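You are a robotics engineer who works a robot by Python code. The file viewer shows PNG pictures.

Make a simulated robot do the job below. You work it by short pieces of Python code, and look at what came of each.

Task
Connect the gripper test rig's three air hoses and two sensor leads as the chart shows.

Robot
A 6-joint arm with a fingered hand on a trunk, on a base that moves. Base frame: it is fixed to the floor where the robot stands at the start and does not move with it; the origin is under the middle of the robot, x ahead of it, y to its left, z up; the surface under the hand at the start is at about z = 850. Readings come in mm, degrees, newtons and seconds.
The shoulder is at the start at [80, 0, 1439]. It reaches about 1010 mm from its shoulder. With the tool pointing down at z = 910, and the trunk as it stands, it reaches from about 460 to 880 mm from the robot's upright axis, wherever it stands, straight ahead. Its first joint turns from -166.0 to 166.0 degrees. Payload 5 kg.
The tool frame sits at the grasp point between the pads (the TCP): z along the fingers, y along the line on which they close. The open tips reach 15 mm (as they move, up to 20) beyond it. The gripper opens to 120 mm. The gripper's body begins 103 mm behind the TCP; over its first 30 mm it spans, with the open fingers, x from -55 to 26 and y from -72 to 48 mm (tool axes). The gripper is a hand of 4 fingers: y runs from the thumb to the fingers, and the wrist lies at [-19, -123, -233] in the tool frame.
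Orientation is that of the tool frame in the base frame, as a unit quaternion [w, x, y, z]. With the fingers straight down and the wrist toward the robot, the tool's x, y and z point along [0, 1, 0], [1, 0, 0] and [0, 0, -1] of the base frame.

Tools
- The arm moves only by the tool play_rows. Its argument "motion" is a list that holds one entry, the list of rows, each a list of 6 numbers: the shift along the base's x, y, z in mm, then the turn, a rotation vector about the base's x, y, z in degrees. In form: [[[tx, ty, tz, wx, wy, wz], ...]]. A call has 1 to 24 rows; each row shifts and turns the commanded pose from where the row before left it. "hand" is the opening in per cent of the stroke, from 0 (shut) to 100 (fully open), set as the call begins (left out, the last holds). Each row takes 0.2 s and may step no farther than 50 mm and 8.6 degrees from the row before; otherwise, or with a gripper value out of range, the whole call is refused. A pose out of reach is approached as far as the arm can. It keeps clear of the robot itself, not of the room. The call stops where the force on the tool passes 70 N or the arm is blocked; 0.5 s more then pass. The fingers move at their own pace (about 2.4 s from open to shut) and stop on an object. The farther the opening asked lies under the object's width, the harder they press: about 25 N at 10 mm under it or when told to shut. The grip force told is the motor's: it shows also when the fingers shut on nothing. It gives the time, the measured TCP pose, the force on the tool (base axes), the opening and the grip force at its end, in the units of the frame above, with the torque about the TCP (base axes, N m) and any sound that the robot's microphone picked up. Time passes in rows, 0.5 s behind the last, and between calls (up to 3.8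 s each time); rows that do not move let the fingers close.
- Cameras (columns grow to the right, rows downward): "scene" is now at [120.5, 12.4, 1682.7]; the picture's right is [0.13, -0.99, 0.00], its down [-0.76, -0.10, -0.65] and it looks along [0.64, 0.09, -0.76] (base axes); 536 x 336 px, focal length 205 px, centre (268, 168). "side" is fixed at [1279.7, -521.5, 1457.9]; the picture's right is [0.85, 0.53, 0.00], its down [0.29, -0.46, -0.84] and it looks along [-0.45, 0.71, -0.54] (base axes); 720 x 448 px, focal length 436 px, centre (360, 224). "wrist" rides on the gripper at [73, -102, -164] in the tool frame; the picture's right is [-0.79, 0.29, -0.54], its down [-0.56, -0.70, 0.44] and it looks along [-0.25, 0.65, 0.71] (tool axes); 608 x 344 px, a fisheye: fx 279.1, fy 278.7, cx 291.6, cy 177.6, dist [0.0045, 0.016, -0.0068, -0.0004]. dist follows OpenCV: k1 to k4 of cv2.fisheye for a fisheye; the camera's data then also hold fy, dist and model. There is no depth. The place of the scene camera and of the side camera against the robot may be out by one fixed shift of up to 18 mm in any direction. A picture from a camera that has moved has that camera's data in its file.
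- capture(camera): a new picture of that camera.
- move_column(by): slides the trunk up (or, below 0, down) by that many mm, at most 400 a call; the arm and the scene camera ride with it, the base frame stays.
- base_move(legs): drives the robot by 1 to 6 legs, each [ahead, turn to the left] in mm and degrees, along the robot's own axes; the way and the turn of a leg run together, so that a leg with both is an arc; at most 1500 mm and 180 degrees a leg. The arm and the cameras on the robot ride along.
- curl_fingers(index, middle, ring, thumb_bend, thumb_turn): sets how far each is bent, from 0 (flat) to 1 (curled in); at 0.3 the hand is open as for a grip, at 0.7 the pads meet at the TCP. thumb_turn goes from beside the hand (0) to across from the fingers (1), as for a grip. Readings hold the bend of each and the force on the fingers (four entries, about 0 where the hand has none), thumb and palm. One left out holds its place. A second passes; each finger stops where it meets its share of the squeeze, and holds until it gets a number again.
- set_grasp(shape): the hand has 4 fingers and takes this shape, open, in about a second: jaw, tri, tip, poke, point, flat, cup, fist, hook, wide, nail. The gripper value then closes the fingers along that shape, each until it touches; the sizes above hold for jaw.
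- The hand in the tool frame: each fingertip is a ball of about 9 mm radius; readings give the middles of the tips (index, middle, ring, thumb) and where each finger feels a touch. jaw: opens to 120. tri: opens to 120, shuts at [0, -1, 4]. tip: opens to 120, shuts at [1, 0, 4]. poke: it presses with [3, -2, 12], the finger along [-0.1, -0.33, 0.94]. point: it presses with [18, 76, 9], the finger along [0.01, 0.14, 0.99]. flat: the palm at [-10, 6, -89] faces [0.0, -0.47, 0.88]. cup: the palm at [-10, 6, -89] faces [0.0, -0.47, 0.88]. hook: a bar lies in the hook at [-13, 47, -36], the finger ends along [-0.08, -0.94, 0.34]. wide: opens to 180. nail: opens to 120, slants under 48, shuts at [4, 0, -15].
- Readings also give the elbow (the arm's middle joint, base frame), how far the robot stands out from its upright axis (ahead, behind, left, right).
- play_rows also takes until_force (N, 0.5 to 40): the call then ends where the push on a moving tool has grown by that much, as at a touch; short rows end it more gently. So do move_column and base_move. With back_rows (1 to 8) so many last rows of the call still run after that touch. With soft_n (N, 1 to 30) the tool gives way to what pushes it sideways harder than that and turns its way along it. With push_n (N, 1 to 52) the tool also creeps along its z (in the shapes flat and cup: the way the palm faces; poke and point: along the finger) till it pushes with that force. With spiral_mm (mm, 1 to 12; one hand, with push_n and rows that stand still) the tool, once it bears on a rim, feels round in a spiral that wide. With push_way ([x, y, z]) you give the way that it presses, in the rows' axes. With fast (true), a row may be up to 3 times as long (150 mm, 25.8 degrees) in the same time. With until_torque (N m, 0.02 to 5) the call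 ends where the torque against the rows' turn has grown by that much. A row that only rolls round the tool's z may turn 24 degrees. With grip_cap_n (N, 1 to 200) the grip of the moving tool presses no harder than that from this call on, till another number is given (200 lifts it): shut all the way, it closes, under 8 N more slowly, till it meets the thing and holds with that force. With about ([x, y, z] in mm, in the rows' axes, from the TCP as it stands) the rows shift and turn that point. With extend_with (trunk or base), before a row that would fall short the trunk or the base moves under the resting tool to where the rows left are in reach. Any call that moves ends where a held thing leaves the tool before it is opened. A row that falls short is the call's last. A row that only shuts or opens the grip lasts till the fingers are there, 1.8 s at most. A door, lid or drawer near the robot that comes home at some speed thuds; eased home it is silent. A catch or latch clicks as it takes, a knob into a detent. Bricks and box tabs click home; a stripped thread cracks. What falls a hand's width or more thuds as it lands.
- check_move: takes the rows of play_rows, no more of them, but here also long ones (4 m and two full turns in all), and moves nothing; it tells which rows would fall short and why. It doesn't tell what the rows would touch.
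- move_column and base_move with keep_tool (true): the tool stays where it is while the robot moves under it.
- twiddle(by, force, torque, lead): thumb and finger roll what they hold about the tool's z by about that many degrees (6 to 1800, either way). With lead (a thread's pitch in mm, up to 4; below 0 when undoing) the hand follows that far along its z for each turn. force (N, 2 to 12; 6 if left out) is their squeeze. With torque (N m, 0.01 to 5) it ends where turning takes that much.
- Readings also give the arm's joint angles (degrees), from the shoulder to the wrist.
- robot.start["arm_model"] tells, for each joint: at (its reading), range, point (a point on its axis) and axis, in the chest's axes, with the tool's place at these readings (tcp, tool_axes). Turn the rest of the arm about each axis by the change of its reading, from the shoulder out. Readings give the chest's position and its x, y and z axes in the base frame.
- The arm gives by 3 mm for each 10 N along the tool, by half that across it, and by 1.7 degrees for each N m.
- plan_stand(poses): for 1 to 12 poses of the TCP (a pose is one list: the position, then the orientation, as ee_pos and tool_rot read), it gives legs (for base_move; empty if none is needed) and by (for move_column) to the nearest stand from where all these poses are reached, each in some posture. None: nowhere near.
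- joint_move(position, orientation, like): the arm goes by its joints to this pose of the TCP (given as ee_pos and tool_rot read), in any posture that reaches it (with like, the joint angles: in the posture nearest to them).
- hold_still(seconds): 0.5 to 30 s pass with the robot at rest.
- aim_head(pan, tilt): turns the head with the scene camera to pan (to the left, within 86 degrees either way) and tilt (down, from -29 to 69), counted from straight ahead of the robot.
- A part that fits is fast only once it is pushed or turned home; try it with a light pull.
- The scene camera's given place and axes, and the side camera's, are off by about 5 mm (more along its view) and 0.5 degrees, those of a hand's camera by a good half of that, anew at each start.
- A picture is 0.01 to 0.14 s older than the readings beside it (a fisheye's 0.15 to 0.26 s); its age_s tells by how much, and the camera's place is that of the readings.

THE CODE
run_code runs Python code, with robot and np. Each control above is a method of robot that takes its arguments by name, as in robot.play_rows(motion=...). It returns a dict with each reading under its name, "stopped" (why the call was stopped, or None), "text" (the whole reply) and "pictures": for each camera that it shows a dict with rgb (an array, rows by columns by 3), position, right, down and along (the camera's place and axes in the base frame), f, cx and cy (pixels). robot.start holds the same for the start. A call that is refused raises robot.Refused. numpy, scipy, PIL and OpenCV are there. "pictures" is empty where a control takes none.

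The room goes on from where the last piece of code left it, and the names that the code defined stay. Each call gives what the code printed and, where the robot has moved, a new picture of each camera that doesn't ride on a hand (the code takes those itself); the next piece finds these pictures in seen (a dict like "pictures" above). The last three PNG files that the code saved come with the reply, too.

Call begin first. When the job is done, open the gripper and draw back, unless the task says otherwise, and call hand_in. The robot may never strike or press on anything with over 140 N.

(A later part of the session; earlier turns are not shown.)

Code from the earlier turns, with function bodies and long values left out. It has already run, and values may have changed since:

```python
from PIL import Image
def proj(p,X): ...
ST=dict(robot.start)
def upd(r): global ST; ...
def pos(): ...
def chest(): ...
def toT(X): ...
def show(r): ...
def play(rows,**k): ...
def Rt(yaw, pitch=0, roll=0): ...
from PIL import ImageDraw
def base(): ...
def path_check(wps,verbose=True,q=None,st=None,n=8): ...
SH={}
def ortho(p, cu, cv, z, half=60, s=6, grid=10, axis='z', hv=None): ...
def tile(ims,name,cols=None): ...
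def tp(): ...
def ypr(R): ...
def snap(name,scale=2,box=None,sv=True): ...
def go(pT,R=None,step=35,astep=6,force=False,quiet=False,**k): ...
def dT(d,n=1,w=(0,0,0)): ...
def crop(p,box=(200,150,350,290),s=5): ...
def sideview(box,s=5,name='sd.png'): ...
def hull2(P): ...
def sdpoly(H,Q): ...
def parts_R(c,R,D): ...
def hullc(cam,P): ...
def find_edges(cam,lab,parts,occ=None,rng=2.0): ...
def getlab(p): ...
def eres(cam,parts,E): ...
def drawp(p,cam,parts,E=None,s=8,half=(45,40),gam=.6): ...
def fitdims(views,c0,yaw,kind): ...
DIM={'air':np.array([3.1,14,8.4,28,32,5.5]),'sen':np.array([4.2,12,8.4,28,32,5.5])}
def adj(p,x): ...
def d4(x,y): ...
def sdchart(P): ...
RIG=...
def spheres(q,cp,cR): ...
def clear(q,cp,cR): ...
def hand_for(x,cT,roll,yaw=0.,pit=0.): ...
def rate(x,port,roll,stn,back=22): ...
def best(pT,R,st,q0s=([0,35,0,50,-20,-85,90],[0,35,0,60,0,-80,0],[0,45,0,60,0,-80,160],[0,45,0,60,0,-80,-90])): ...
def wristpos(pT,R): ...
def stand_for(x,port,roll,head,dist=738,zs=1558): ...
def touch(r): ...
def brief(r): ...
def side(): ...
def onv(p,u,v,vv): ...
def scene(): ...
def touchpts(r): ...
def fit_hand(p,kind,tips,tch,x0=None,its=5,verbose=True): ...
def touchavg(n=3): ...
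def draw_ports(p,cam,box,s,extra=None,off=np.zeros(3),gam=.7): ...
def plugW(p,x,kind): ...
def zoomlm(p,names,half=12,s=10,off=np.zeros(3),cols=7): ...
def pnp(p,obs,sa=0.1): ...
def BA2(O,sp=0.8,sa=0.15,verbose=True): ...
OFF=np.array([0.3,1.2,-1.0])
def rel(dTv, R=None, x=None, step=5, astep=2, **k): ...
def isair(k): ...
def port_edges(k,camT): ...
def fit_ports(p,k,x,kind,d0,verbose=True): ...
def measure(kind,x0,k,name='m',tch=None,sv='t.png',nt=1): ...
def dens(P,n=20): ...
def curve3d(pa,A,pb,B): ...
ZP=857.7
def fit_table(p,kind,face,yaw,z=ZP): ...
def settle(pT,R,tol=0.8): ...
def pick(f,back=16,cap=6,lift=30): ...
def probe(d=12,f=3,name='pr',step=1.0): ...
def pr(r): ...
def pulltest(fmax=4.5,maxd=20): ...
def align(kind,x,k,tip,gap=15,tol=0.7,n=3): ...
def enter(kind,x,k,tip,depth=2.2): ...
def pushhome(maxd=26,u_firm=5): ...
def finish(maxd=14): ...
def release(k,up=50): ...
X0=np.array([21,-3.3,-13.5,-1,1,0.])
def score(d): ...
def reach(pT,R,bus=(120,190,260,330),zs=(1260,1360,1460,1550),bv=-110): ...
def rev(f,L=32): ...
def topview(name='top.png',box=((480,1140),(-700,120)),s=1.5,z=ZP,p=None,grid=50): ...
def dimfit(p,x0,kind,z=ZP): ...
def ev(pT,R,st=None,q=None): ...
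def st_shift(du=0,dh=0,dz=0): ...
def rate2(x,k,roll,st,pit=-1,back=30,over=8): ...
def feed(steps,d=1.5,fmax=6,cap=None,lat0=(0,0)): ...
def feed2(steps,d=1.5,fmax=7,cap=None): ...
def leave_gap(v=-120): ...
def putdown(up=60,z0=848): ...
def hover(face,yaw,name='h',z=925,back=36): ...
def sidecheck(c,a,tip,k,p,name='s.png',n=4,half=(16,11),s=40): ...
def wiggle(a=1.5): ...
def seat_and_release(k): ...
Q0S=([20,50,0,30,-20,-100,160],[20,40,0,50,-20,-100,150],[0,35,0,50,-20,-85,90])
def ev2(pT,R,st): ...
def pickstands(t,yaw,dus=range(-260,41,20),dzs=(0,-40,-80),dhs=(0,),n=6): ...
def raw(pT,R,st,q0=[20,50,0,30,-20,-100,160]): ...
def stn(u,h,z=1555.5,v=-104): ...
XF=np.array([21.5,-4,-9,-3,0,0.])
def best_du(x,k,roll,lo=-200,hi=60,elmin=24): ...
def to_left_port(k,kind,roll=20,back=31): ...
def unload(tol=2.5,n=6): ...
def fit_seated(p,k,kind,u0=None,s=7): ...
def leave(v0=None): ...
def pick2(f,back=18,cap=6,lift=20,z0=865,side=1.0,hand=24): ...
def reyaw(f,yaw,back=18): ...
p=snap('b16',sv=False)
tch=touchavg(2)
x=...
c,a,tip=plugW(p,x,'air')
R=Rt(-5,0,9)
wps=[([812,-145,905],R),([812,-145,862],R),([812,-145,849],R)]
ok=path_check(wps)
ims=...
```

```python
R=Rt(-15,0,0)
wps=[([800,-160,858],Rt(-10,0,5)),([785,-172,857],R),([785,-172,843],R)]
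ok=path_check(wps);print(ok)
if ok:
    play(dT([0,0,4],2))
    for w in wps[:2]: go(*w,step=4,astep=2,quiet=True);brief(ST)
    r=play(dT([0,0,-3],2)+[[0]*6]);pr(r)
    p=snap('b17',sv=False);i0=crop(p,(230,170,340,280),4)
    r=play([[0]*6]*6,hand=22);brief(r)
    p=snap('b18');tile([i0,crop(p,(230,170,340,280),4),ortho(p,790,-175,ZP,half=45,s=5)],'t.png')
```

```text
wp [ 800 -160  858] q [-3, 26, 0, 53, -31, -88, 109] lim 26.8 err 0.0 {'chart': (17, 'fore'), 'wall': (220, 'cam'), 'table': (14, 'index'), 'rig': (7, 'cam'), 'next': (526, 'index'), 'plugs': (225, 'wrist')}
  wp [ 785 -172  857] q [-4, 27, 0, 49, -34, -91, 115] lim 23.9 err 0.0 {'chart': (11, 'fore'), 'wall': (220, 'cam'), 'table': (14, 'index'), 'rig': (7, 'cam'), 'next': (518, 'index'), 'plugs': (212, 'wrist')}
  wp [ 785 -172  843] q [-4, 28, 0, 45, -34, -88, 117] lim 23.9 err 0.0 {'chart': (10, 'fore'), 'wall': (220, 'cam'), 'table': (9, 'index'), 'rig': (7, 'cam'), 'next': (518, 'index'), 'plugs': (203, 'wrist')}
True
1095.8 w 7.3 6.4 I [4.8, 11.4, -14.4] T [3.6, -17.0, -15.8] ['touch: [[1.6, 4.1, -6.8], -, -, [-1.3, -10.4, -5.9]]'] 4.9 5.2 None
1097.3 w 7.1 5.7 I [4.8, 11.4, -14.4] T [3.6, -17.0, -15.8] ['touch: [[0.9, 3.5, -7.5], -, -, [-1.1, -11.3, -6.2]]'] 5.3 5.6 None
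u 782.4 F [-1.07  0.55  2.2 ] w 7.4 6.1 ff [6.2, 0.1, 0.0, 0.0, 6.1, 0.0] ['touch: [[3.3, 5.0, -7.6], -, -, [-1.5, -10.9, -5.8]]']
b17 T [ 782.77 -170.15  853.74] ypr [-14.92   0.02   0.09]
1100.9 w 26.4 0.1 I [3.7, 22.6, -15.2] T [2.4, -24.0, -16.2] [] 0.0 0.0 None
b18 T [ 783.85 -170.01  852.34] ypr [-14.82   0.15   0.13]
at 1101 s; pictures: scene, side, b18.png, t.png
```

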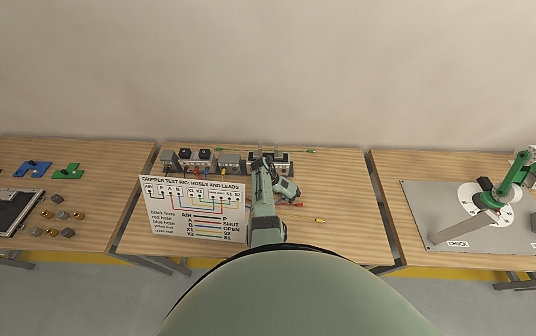

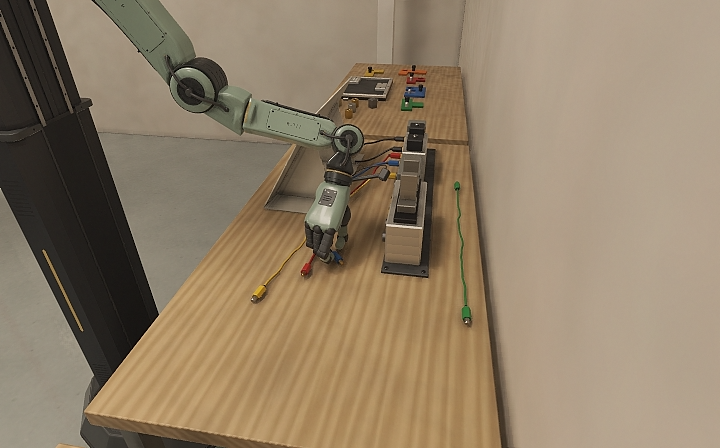

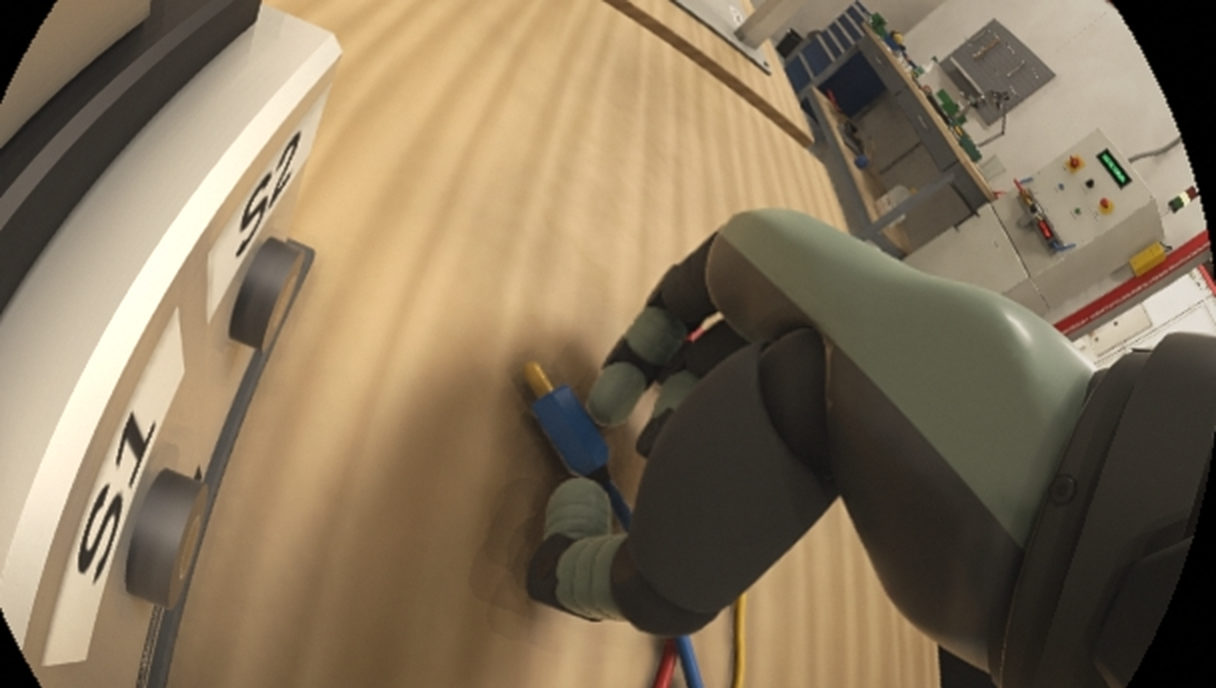

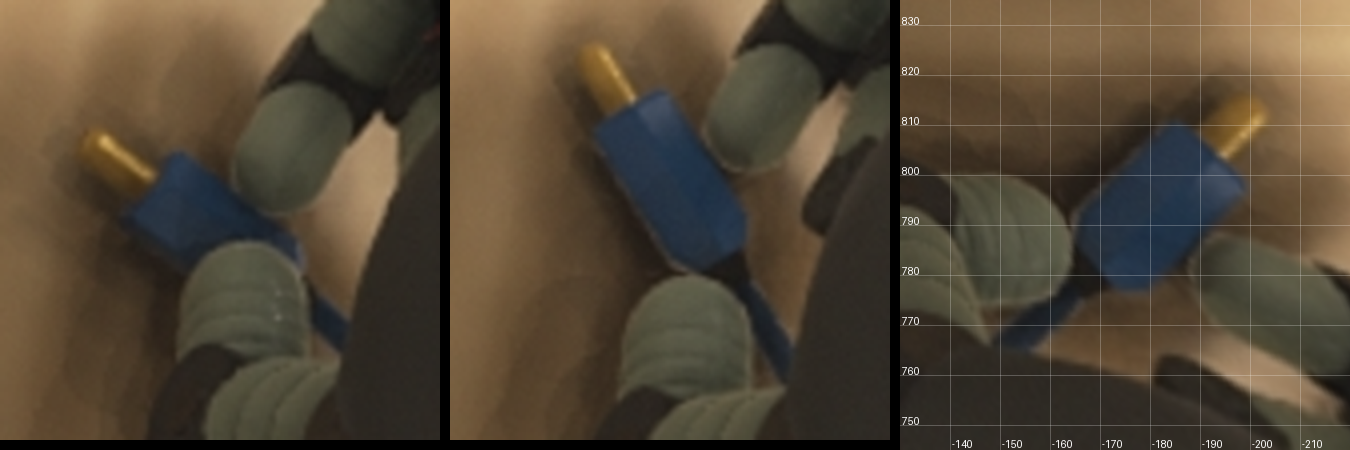

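```python
import inspect
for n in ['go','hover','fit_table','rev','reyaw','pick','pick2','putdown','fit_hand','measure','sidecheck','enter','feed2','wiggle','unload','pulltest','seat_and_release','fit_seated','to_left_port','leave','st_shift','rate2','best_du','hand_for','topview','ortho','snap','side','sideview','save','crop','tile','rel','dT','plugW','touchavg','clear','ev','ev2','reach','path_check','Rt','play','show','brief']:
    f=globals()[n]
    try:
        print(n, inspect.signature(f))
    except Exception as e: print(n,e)
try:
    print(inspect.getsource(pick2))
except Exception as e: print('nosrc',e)
print(tp(), ypr(), base(), chest())
print(DIM, OFF, X0, XF, ZP)
```

```text
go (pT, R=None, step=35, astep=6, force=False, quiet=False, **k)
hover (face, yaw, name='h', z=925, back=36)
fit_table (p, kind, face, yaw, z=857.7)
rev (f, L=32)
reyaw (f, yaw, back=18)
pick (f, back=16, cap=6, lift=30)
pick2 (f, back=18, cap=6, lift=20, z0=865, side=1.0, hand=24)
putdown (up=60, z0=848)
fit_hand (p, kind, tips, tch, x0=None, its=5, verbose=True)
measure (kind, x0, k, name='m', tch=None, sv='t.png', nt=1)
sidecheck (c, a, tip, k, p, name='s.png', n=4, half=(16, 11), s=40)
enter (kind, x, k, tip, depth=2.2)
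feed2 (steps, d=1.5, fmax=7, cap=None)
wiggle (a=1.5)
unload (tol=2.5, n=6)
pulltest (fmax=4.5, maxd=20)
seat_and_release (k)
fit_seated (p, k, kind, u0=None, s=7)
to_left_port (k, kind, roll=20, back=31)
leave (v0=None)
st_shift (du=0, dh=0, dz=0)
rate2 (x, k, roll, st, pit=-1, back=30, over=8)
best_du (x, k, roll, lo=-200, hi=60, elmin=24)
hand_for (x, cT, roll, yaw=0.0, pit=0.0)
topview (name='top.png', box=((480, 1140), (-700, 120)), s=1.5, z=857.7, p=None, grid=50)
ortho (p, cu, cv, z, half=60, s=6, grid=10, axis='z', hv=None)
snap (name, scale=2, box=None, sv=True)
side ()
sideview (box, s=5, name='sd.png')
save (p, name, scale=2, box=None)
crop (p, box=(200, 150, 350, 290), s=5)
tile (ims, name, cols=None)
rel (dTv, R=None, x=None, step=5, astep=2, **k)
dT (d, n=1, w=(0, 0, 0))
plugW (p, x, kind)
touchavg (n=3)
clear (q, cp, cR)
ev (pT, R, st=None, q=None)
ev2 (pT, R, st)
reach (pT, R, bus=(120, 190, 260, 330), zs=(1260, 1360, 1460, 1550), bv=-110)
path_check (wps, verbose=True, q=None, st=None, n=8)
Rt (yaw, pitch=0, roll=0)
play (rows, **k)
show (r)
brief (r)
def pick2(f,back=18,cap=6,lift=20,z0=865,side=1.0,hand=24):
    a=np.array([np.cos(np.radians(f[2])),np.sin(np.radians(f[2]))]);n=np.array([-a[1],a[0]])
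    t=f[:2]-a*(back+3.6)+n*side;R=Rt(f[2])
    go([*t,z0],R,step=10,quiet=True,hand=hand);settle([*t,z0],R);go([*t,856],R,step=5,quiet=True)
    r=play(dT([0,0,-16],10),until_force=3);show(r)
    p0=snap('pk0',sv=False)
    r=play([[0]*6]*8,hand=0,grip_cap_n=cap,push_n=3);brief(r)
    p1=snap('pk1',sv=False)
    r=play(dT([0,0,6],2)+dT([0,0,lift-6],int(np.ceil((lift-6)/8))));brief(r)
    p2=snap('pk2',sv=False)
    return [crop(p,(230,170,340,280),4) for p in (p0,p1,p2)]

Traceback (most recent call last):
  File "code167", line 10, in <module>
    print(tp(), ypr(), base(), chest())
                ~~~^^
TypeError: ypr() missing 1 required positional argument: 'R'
at 1101 s; pictures: none, as the robot has not moved
```

```python
r=play(dT([0,0,10],3)+dT([0,0,50],5));show(r)
p=snap('b19')
topview('top.png',box=((600,1000),(-450,150)),s=2)
```

```text
stop: None | T [ 783.87 -172.72  912.8 ] F [0.58 0.09 0.3 ] tq [ 0.03 -0.    0.  ] w 26.4 0.0 q [-4.1, 23.1, 0.0, 64.6, -34.7, -100.7, 108.5] t 1103.4
   > joints allow a turn about the tool's z of: [50.0, -230.0]
b19 T [ 783.88 -169.92  912.71] ypr [-14.96   0.09   0.1 ]
at 1104 s; pictures: scene, side, b19.png, top.png
```

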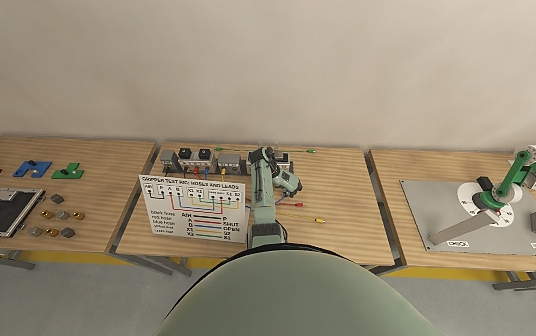

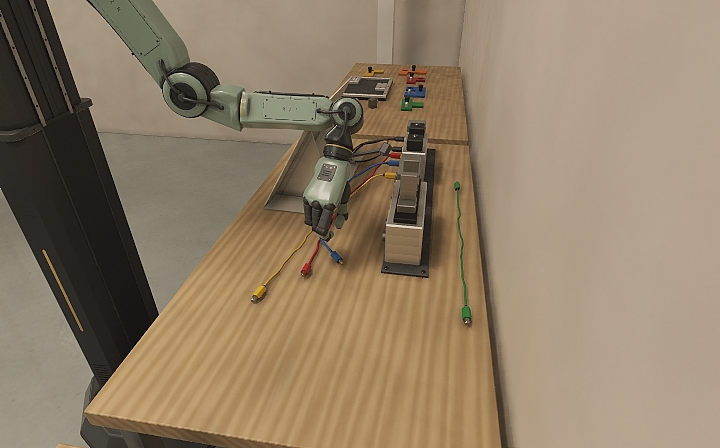

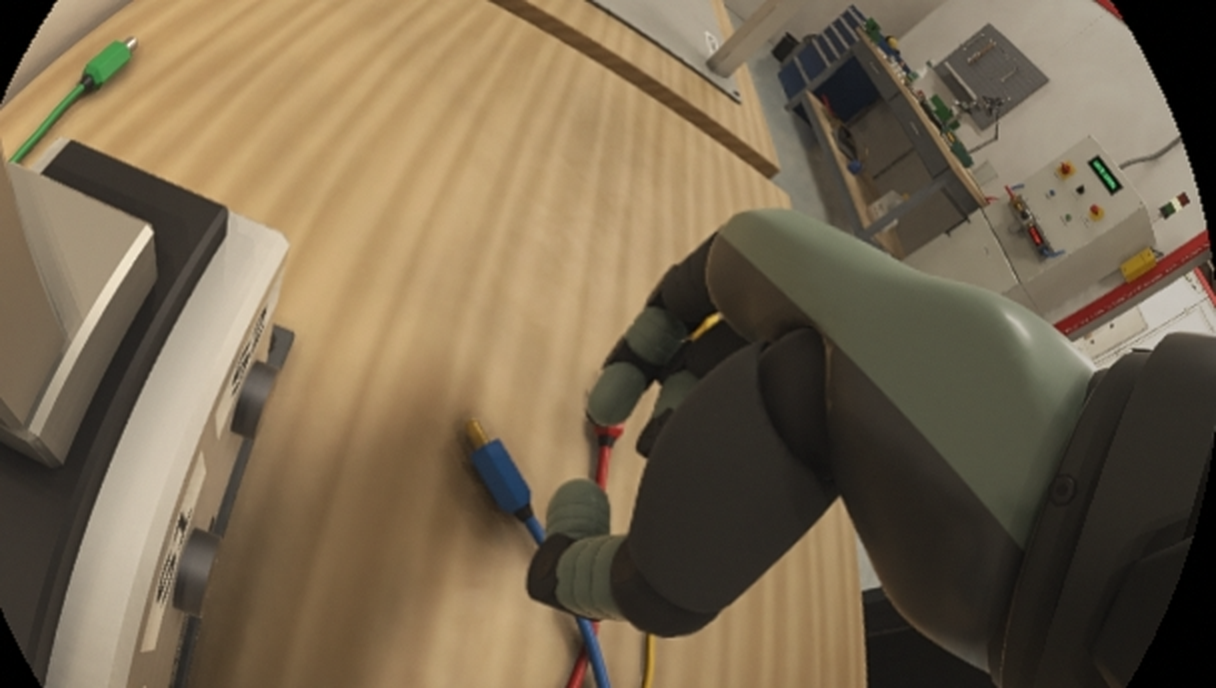

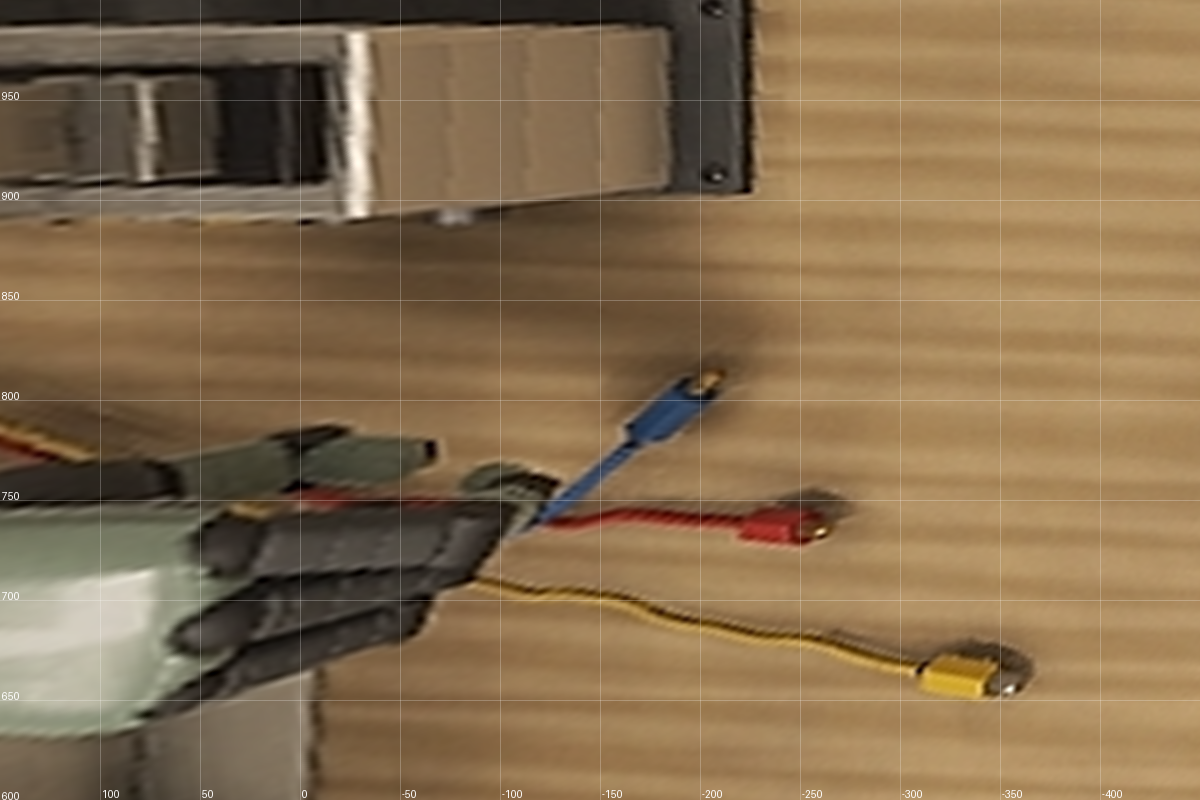

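```python
f,im=fit_table(p,'air',(803.5,-193),-48);im.save('t.png')
for yaw in (-48,-40,-35,-30):
    g=reyaw(f,yaw);a=np.array([np.cos(np.radians(yaw)),np.sin(np.radians(yaw))]);t=g[:2]-a*21.6
    for du in (0,30,50,70,90):
        print(yaw,du,ev2([*t,845],Rt(yaw),st_shift(du)))
print(base())
```

```text
table fit [ 803.84 -191.84  -46.71] ee-cam [ 0.21 -2.79 -0.11]
-48 0 None
-48 30 {'lim': 22, 'el': 24, 'q6': -93, 'q7': 145, 'cl': (-4, 'rig')}
-48 50 {'lim': 16, 'el': 38, 'q6': -99, 'q7': 142, 'cl': (-4, 'rig')}
-48 70 {'lim': 12, 'el': 46, 'q6': -102, 'q7': 141, 'cl': (-4, 'rig')}
-48 90 {'lim': 10, 'el': 53, 'q6': -105, 'q7': 140, 'cl': (-4, 'rig')}
-40 0 None
-40 30 {'lim': 20, 'el': 34, 'q6': -95, 'q7': 137, 'cl': (-12, 'rig')}
-40 50 {'lim': 16, 'el': 44, 'q6': -99, 'q7': 135, 'cl': (-12, 'rig')}
-40 70 {'lim': 13, 'el': 51, 'q6': -101, 'q7': 134, 'cl': (-12, 'rig')}
-40 90 {'lim': 11, 'el': 57, 'q6': -103, 'q7': 133, 'cl': (-12, 'rig')}
-35 0 {'lim': 12, 'el': 13, 'q6': -84, 'q7': 138, 'cl': (-6, 'rig')}
-35 30 {'lim': 20, 'el': 39, 'q6': -95, 'q7': 132, 'cl': (-7, 'rig')}
-35 50 {'lim': 16, 'el': 48, 'q6': -98, 'q7': 131, 'cl': (-7, 'rig')}
-35 70 {'lim': 14, 'el': 54, 'q6': -100, 'q7': 129, 'cl': (-7, 'rig')}
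-35 90 {'lim': 12, 'el': 60, 'q6': -102, 'q7': 129, 'cl': (-7, 'rig')}
-30 0 {'lim': 25, 'el': 27, 'q6': -88, 'q7': 131, 'cl': (-6, 'rig')}
-30 30 {'lim': 20, 'el': 44, 'q6': -94, 'q7': 128, 'cl': (-6, 'rig')}
-30 50 {'lim': 17, 'el': 51, 'q6': -97, 'q7': 126, 'cl': (-6, 'rig')}
-30 70 {'lim': 15, 'el': 57, 'q6': -99, 'q7': 125, 'cl': (-6, 'rig')}
-30 90 {'lim': 14, 'el': 63, 'q6': -101, 'q7': 124, 'cl': (-6, 'rig')}
[ 181.49 -109.81    2.2 ]
at 1104 s; pictures: t.png
```

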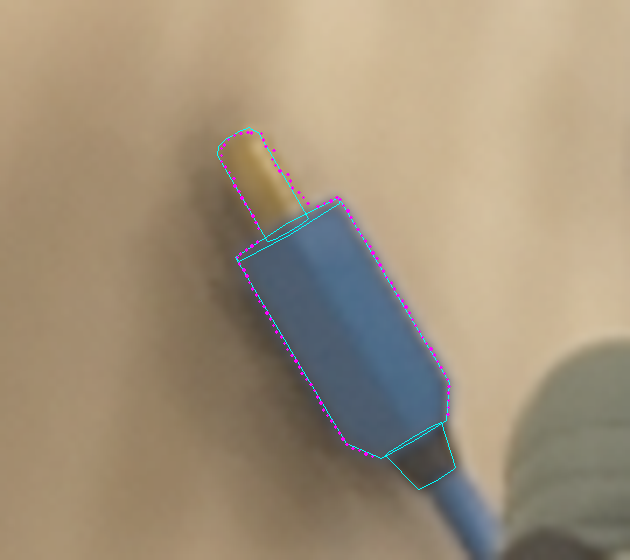

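```python
print(RIG)
for yaw in (-48,-40,-35,-30,-25,-20,-15):
    g=reyaw(f,yaw);a=np.array([np.cos(np.radians(yaw)),np.sin(np.radians(yaw))]);t=g[:2]-a*21.6
    st=st_shift(40);q=best([*t,845],Rt(yaw),st,Q0S);print(yaw,clear(q,*st))
```

```text
[([905, -183, 850], [985, 36, 959]), ([917, -175, 850], [970, 28, 972]), ([917, -140, 850], [965, 0, 990]), ([922, -125, 850], [962, -25, 1055]), ([905, 70, 850], [980, 186, 950]), ([905, 210, 850], [980, 385, 953]), ([917, 222, 850], [963, 272, 999]), ([917, 322, 850], [963, 372, 999]), ([905, 415, 850], [975, 472, 960])]
-48 {'chart': (45, 'fore'), 'wall': (194, 'cam'), 'table': (11, 'index'), 'rig': (-4, 'cam'), 'next': (523, 'index'), 'plugs': (224, 'wrist')}
-40 {'chart': (34, 'fore'), 'wall': (198, 'cam'), 'table': (11, 'index'), 'rig': (-12, 'cam'), 'next': (519, 'index'), 'plugs': (216, 'wrist')}
-35 {'chart': (28, 'fore'), 'wall': (202, 'cam'), 'table': (11, 'index'), 'rig': (-7, 'cam'), 'next': (517, 'index'), 'plugs': (213, 'wrist')}
-30 {'chart': (25, 'fore'), 'wall': (206, 'cam'), 'table': (11, 'index'), 'rig': (-6, 'cam'), 'next': (515, 'index'), 'plugs': (210, 'wrist')}
-25 {'chart': (21, 'fore'), 'wall': (211, 'cam'), 'table': (11, 'index'), 'rig': (-1, 'cam'), 'next': (513, 'index'), 'plugs': (209, 'wrist')}
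-20 {'chart': (19, 'fore'), 'wall': (217, 'cam'), 'table': (11, 'index'), 'rig': (4, 'cam'), 'next': (512, 'index'), 'plugs': (208, 'wrist')}
-15 {'chart': (17, 'fore'), 'wall': (223, 'cam'), 'table': (11, 'index'), 'rig': (10, 'cam'), 'next': (511, 'index'), 'plugs': (209, 'wrist')}
at 1104 s; pictures: none, as the robot has not moved
```

```python
sd=side();cp_=p['position'];uv=proj(sd,np.array(cp_));print(toT(cp_),uv)
S=spheres(np.array(ST['joint angles']),*chest());print([(toT(s[0]).round().tolist(),s[1],s[2]) for s in S])
box=(280,90,440,280);s=6
I=Image.fromarray(sd['rgb']).crop(box).resize((160*s,190*s),Image.BICUBIC);d=ImageDraw.Draw(I);q=(uv+.5-box[:2])*s;d.ellipse([q[0]-5,q[1]-5,q[0]+5,q[1]+5],outline=(255,0,0));I.save('t.png')
```

```text
[ 882.06  -91.95 1076.6 ] [381.21 155.64]
[([265.0, -108.0, 1557.0], 62, 'upper'), ([293.0, -104.0, 1506.0], 62, 'upper'), ([321.0, -101.0, 1454.0], 62, 'upper'), ([349.0, -98.0, 1403.0], 62, 'upper'), ([376.0, -95.0, 1352.0], 62, 'upper'), ([404.0, -92.0, 1301.0], 62, 'upper'), ([432.0, -89.0, 1249.0], 62, 'upper'), ([460.0, -86.0, 1198.0], 62, 'upper'), ([460.0, -86.0, 1198.0], 55, 'elbow'), ([513.0, -80.0, 1176.0], 55, 'elbow'), ([566.0, -74.0, 1155.0], 55, 'elbow'), ([566.0, -74.0, 1155.0], 48, 'fore'), ([587.0, -72.0, 1154.0], 48, 'fore'), ([608.0, -70.0, 1153.0], 48, 'fore'), ([629.0, -67.0, 1152.0], 48, 'fore'), ([650.0, -65.0, 1152.0], 48, 'fore'), ([671.0, -63.0, 1151.0], 48, 'fore'), ([692.0, -60.0, 1150.0], 48, 'fore'), ([712.0, -58.0, 1149.0], 48, 'fore'), ([733.0, -56.0, 1148.0], 48, 'fore'), ([754.0, -53.0, 1147.0], 48, 'fore'), ([775.0, -51.0, 1147.0], 48, 'fore'), ([796.0, -49.0, 1146.0], 48, 'fore'), ([796.0, -49.0, 1146.0], 58, 'wrist'), ([796.0, -49.0, 1146.0], 42, 'wrist'), ([792.0, -64.0, 1125.0], 42,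 'wrist'), ([788.0, -80.0, 1104.0], 42, 'wrist'), ([784.0, -95.0, 1083.0], 42, 'wrist'), ([781.0, -120.0, 1048.0], 40, 'palm'), ([773.0, -151.0, 1038.0], 40, 'palm'), ([765.0, -183.0, 1027.0], 40, 'palm'), ([880.0, -92.0, 1077.0], 26, 'cam'), ([871.0, -77.0, 1103.0], 26, 'cam'), ([788.0, -215.0, 1012.0], 13, 'index'), ([786.0, -219.0, 996.0], 13, 'index'), ([783.0, -224.0, 980.0], 13, 'index'), ([780.0, -228.0, 964.0], 13, 'index'), ([780.0, -228.0, 964.0], 11, 'index'), ([782.0, -217.0, 952.0], 11, 'index'), ([783.0, -205.0, 939.0], 11, 'index'), ([801.0, -120.0, 1013.0], 20, 'thumb'), ([800.0, -120.0, 994.0], 20, 'thumb'), ([800.0, -120.0, 975.0], 20, 'thumb'), ([800.0, -120.0, 975.0], 12, 'thumb'), ([798.0, -127.0, 958.0], 12, 'thumb'), ([796.0, -134.0, 941.0], 12, 'thumb'), ([760.0, -212.0, 957.0], 12, 'curled'), ([744.0, -208.0, 960.0], 12, 'curled'), ([728.0, -204.0, 962.0], 12, 'curled')]
at 1104 s; pictures: t.png
```

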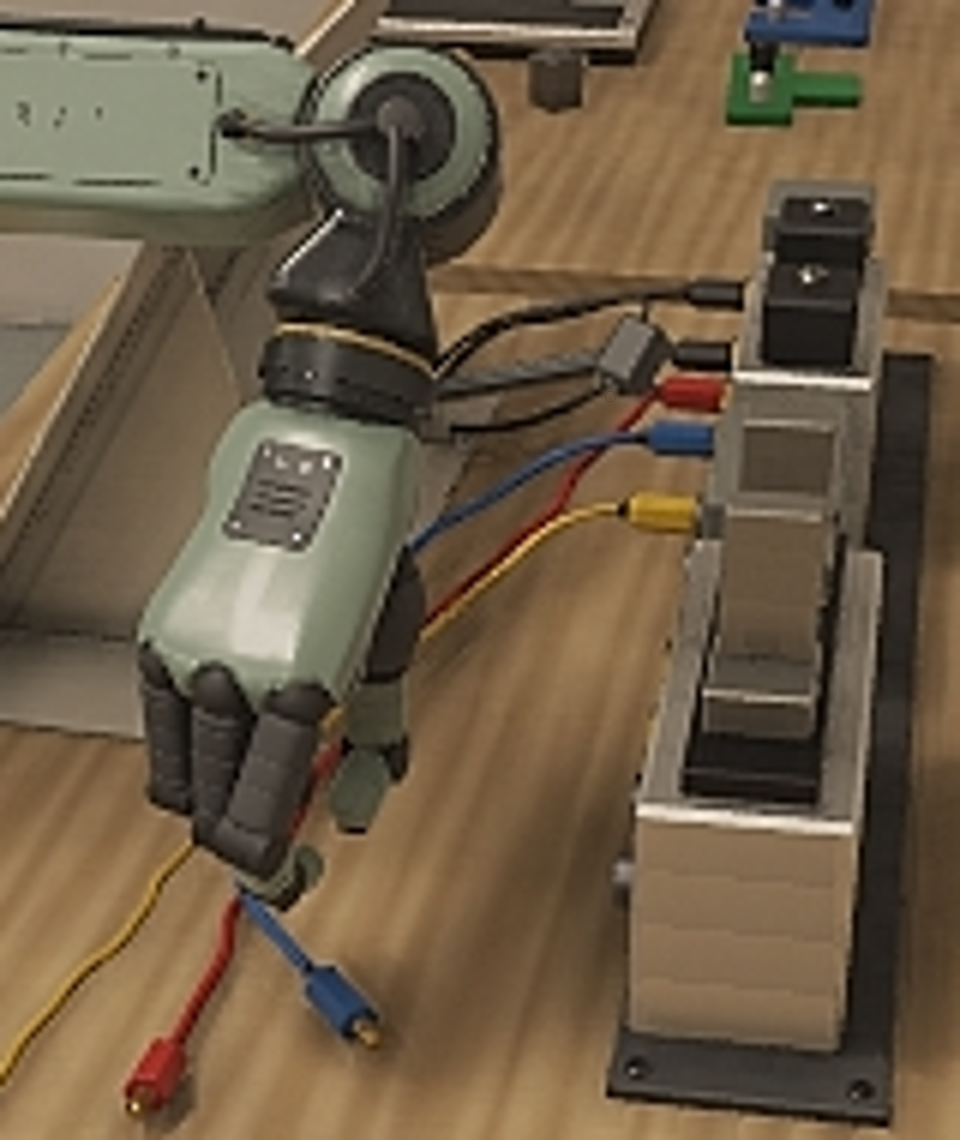

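```python
def pick3(f,back=18,cap=6,lift=20,z0=868,side=0.0,hand=24,roll=0):
    a=np.array([np.cos(np.radians(f[2])),np.sin(np.radians(f[2]))]);n=np.array([-a[1],a[0]])
    R=Rt(f[2],0,roll);t=f[:2]-a*(back+3.6)+n*side
    if not path_check([([*t,z0],R),([*t,846],R)]): raise Exception('no')
    go([*t,z0],R,step=10,quiet=True,hand=hand);settle([*t,z0],R);go([*t,856],R,step=5,quiet=True)
    r=play(dT([0,0,-16],10),until_force=3);show(r)
    p0=snap('pk0',sv=False)
    r=play([[0]*6]*8,hand=0,grip_cap_n=cap,push_n=3);brief(r)
    p1=snap('pk1',sv=False)
    r=play(dT([0,0,6],2)+(dT([0,0,lift-6],int(np.ceil((lift-6)/8))) if lift>6 else []));brief(r)
    p2=snap('pk2',sv=False)
    return [crop(p,(230,170,340,280),4) for p in (p0,p1,p2)]
g=reyaw(f,-24);print(g)
a=np.array([np.cos(np.radians(g[2])),np.sin(np.radians(g[2]))]);t=g[:2]-a*21.6
print(path_check([([*t,900],Rt(-24,0,2)),([*t,868],Rt(-24,0,2)),([*t,846],Rt(-24,0,2))]))
go([*t,900],Rt(-24,0,2),step=10,hand=25)
go([*t,866],Rt(-24,0,2),step=10);settle([*t,866],Rt(-24,0,2));p=snap('b20')
```

```text
[ 808.05 -187.45  -24.  ]
  wp [ 788. -179.  900.] q [-2, 27, 0, 57, -31, -100, 117] lim 14.2 err 0.0 {'chart': (22, 'fore'), 'wall': (214, 'cam'), 'table': (64, 'index'), 'rig': (4, 'cam'), 'next': (511, 'index'), 'plugs': (252, 'wrist')}
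  wp [ 788. -179.  868.] q [-2, 29, 0, 48, -30, -95, 121] lim 14.2 err 0.0 {'chart': (22, 'fore'), 'wall': (214, 'cam'), 'table': (32, 'index'), 'rig': (1, 'cam'), 'next': (511, 'index'), 'plugs': (232, 'wrist')}
  wp [ 788. -179.  846.] q [-2, 31, 0, 40, -30, -90, 123] lim 14.2 err 0.0 {'chart': (22, 'fore'), 'wall': (214, 'cam'), 'table': (10, 'index'), 'rig': (1, 'cam'), 'next': (511, 'index'), 'plugs': (218, 'wrist')}
True
stop: None | T [ 789.18 -180.55  901.  ] F [-0.5  0.1  0.4] tq [0.05 0.01 0.  ] w 29.8 0.1 q [-1.9, 26.9, 0.0, 56.9, -31.1, -100.4, 117.3] t 1104.7
   > joints allow a turn about the tool's z of: [40.0, -230.0]
stop: None | T [ 786.73 -180.19  863.6 ] F [-0.58 -0.09  0.6 ] tq [ 0.03 -0.   -0.02] w 29.8 0.0 q [-1.8, 28.9, 0.0, 47.2, -30.2, -93.8, 120.9] t 1105.9
   > joints allow a turn about the tool's z of: [20.0, -210.0]
b20 T [ 788.58 -177.51  865.35] ypr [-23.93  -0.31   2.06]
at 1108 s; pictures: scene, side, b20.png
```

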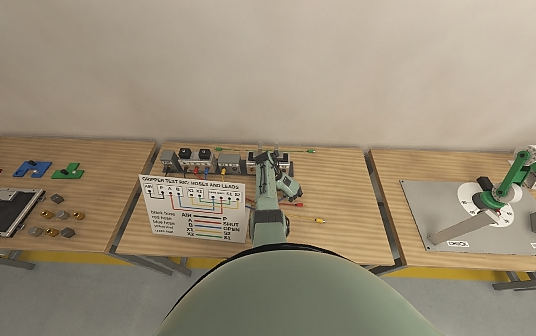

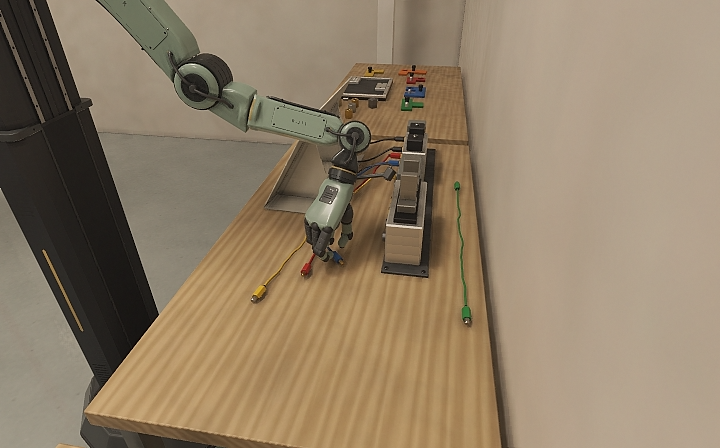

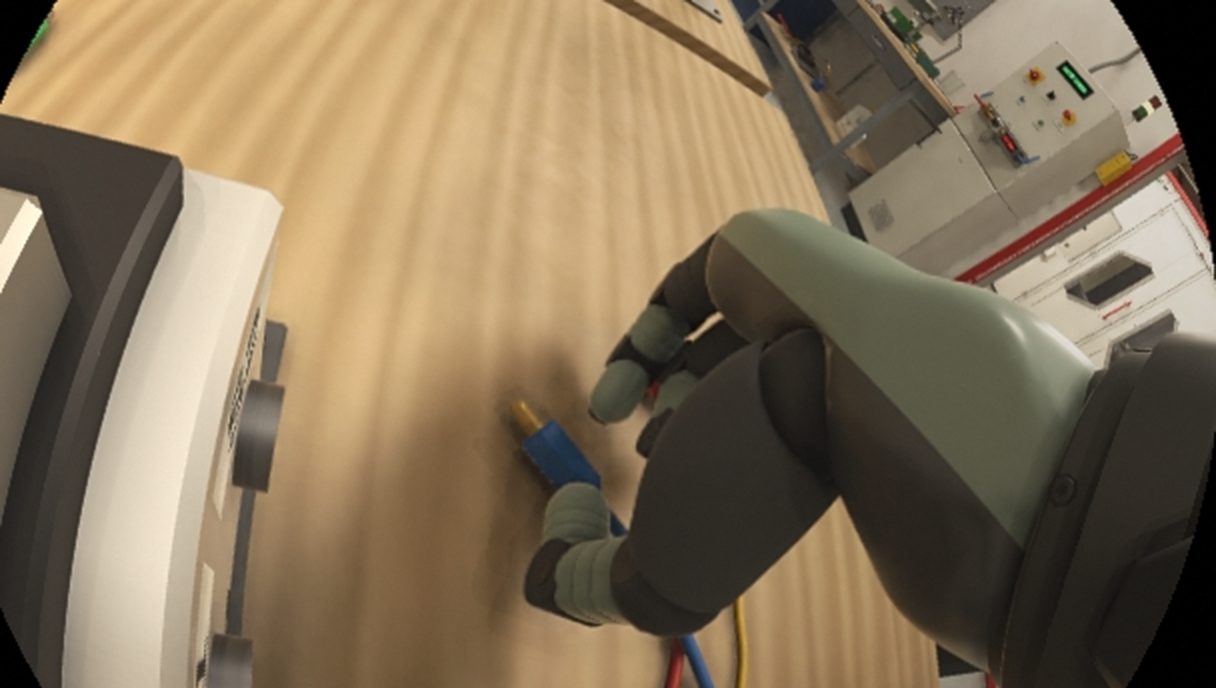

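```python
ims=pick3(g,back=17.5,cap=6,lift=14,z0=865,side=0.5,hand=25,roll=2);tile(ims,'t.png',3)
p=SH['pk2'];x,i1=fit_hand(p,'air',ST['fingertips'],touchpts(ST),X0);i1.save('t2.png')
```

```text
wp [ 789. -178.  865.] q [-2, 29, 0, 47, -30, -94, 121] lim 21.1 err 0.0 {'chart': (28, 'fore'), 'wall': (214, 'cam'), 'table': (29, 'index'), 'rig': (1, 'cam'), 'next': (510, 'index'), 'plugs': (230, 'wrist')}
  wp [ 789. -178.  846.] q [-2, 31, 0, 40, -30, -90, 124] lim 21.1 err 0.0 {'chart': (26, 'fore'), 'wall': (214, 'cam'), 'table': (10, 'index'), 'rig': (1, 'cam'), 'next': (510, 'index'), 'plugs': (218, 'wrist')}
stop: stopped in row 9: the force on the tool changed by as much as was asked; the commanded pose now lies on the row's line, as far along as the tool got | T [ 789.16 -182.16  845.4 ] F [-0.13 -0.05  2.5 ] tq [-0.06 -0.01 -0.02] w 29.9 0.1 q [-1.8, 31.9, 0.0, 38.3, -30.5, -89.1, 124.0] t 1113.2
   > touch: [[7.4, 19.0, -6.4], -, -, -]
   > joints allow a turn about the tool's z of: [10.0, -200.0]
   > stopped in row 9: the force on the tool changed by as much as was asked; the commanded pose now lies on the row's line, as far along as the tool got
pk0 T [ 788.71 -179.05  844.43] ypr [-24.22   0.14   1.76]
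1116.8 w 14.9 6.0 I [4.5, 14.2, -15.7] T [3.3, -19.6, -16.8] ['touch: [[6.1, 8.8, -14.4], -, -, [0.2, -11.3, -14.4]]'] 5.6 5.2 None
pk1 T [ 791.14 -180.03  843.48] ypr [-24.36  -0.01   1.91]
1118.5 w 12.7 6.1 I [4.8, 13.9, -14.1] T [3.3, -19.6, -16.8] ['touch: [[5.8, 7.1, -14.0], -, -, [2.0, -10.8, -13.9]]'] 4.3 4.0 None
pk2 T [ 789.78 -179.44  856.52] ypr [-24.24   0.15   1.84]
  fit 78.6 [ 18.38  -0.12 -12.79  12.21   1.99  -3.54]
  fit 78.0 [ 18.3    0.03 -12.97  10.76   3.17 -11.05]
  fit 77.5 [ 18.41  -0.08 -13.15  10.48   3.53 -10.96]
  tip [ 32.05   2.84 -13.28] touch mid [  3.65  -1.75 -13.4 ]
at 1119 s; pictures: scene, side, t.png, t2.png
```

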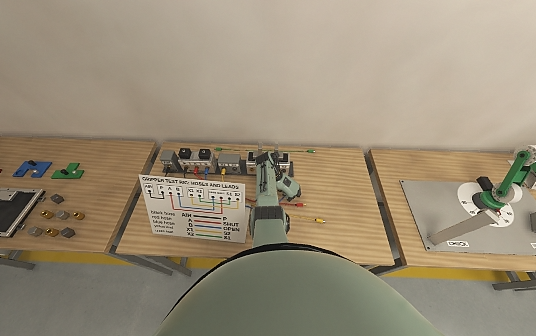

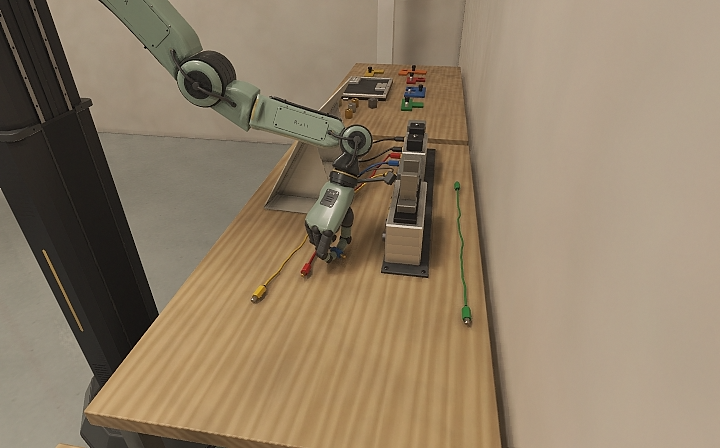

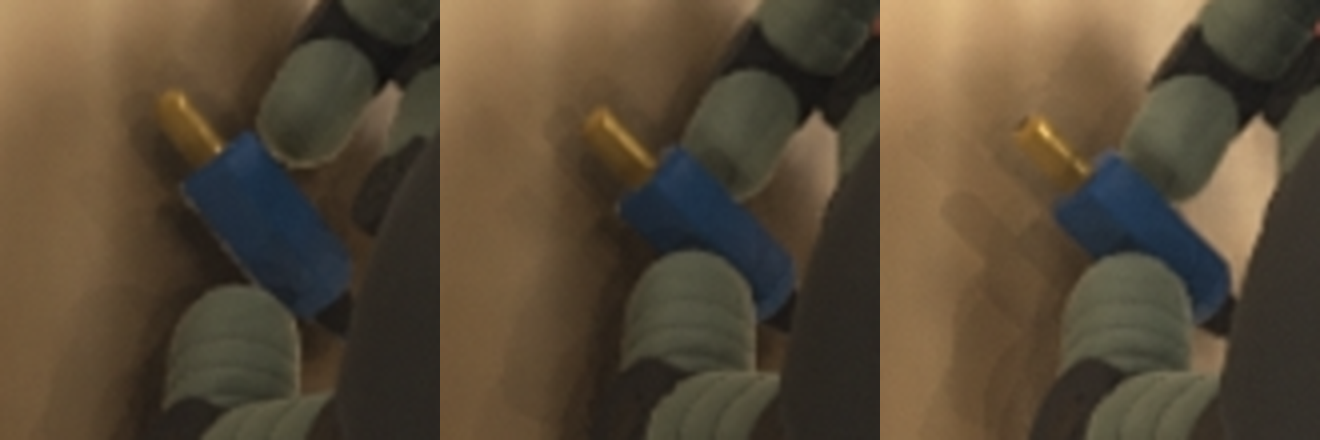

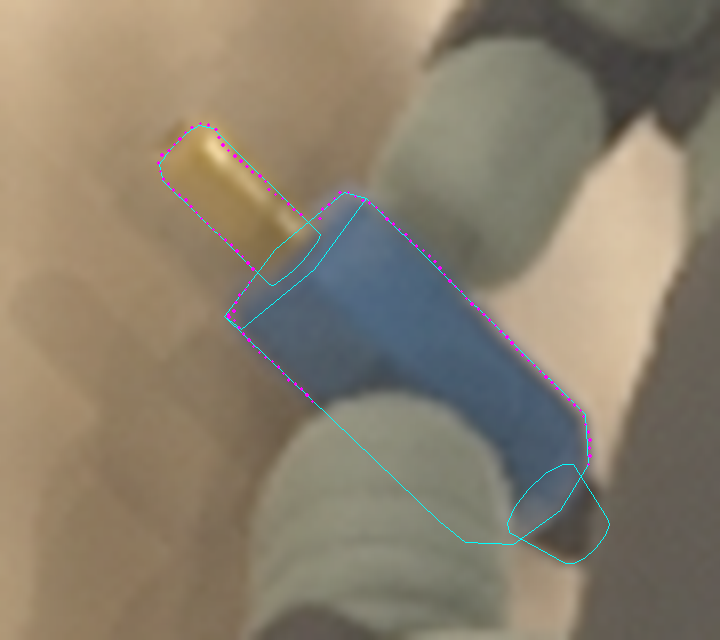

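```python
r=play([[0]*6]*3,hand=0,grip_cap_n=8);brief(r)
wps=[([785,-165,875],Rt(-22,0,3)),([785,-135,890],Rt(-15,0,7))]
print(path_check(wps))
for w in wps: go(*w,step=6,astep=2,quiet=True);brief(ST)
p=snap('b21');x,i1=fit_hand(p,'air',ST['fingertips'],touchavg(2),x);i1.save('t2.png');sideview((240,110,440,310),5)
```

```text
1119.6 w 12.6 8.2 I [4.8, 13.9, -14.1] T [4.4, -17.5, -17.5] ['touch: [[6.6, 6.7, -13.4], -, -, [2.2, -10.8, -13.8]]'] 6.3 6.1 None
  wp [ 785 -165  875] q [-3, 27, 0, 53, -30, -96, 118] lim 18.6 err 0.0 {'chart': (19, 'fore'), 'wall': (215, 'cam'), 'table': (23, 'index'), 'rig': (2, 'cam'), 'next': (511, 'index'), 'plugs': (226, 'wrist')}
  wp [ 785 -135  890] q [-5, 23, 0, 64, -28, -98, 111] lim 17.2 err 0.0 {'chart': (9, 'fore'), 'wall': (215, 'cam'), 'table': (23, 'index'), 'rig': (2, 'cam'), 'next': (511, 'index'), 'plugs': (226, 'wrist')}
True
1121.0 w 11.8 8.0 I [4.8, 13.9, -14.1] T [2.1, -17.8, -17.1] ['touch: [[6.6, 7.0, -14.3], -, -, [2.3, -11.1, -12.6]]'] 6.5 6.1 None
1122.6 w 11.8 7.8 I [4.8, 13.9, -14.1] T [2.1, -17.8, -17.1] ['touch: [[5.9, 6.2, -13.9], -, -, [2.5, -10.1, -13.8]]'] 6.4 5.8 None
b21 T [ 784.13 -136.19  890.05] ypr [-14.62   0.03   6.99]
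  fit 76.7 [ 19.27  -0.43 -13.87  11.1    2.46  -9.51]
  fit 76.6 [ 19.28  -0.47 -13.92  11.02   2.59  -9.51]
  fit 75.2 [ 19.09   0.05 -13.15  11.29   1.92  -9.73]
  tip [ 32.99   2.26 -14.47] touch mid [  4.15  -1.57 -13.8 ]
at 1124 s; pictures: scene, side, b21.png, t2.png, sd.png
```

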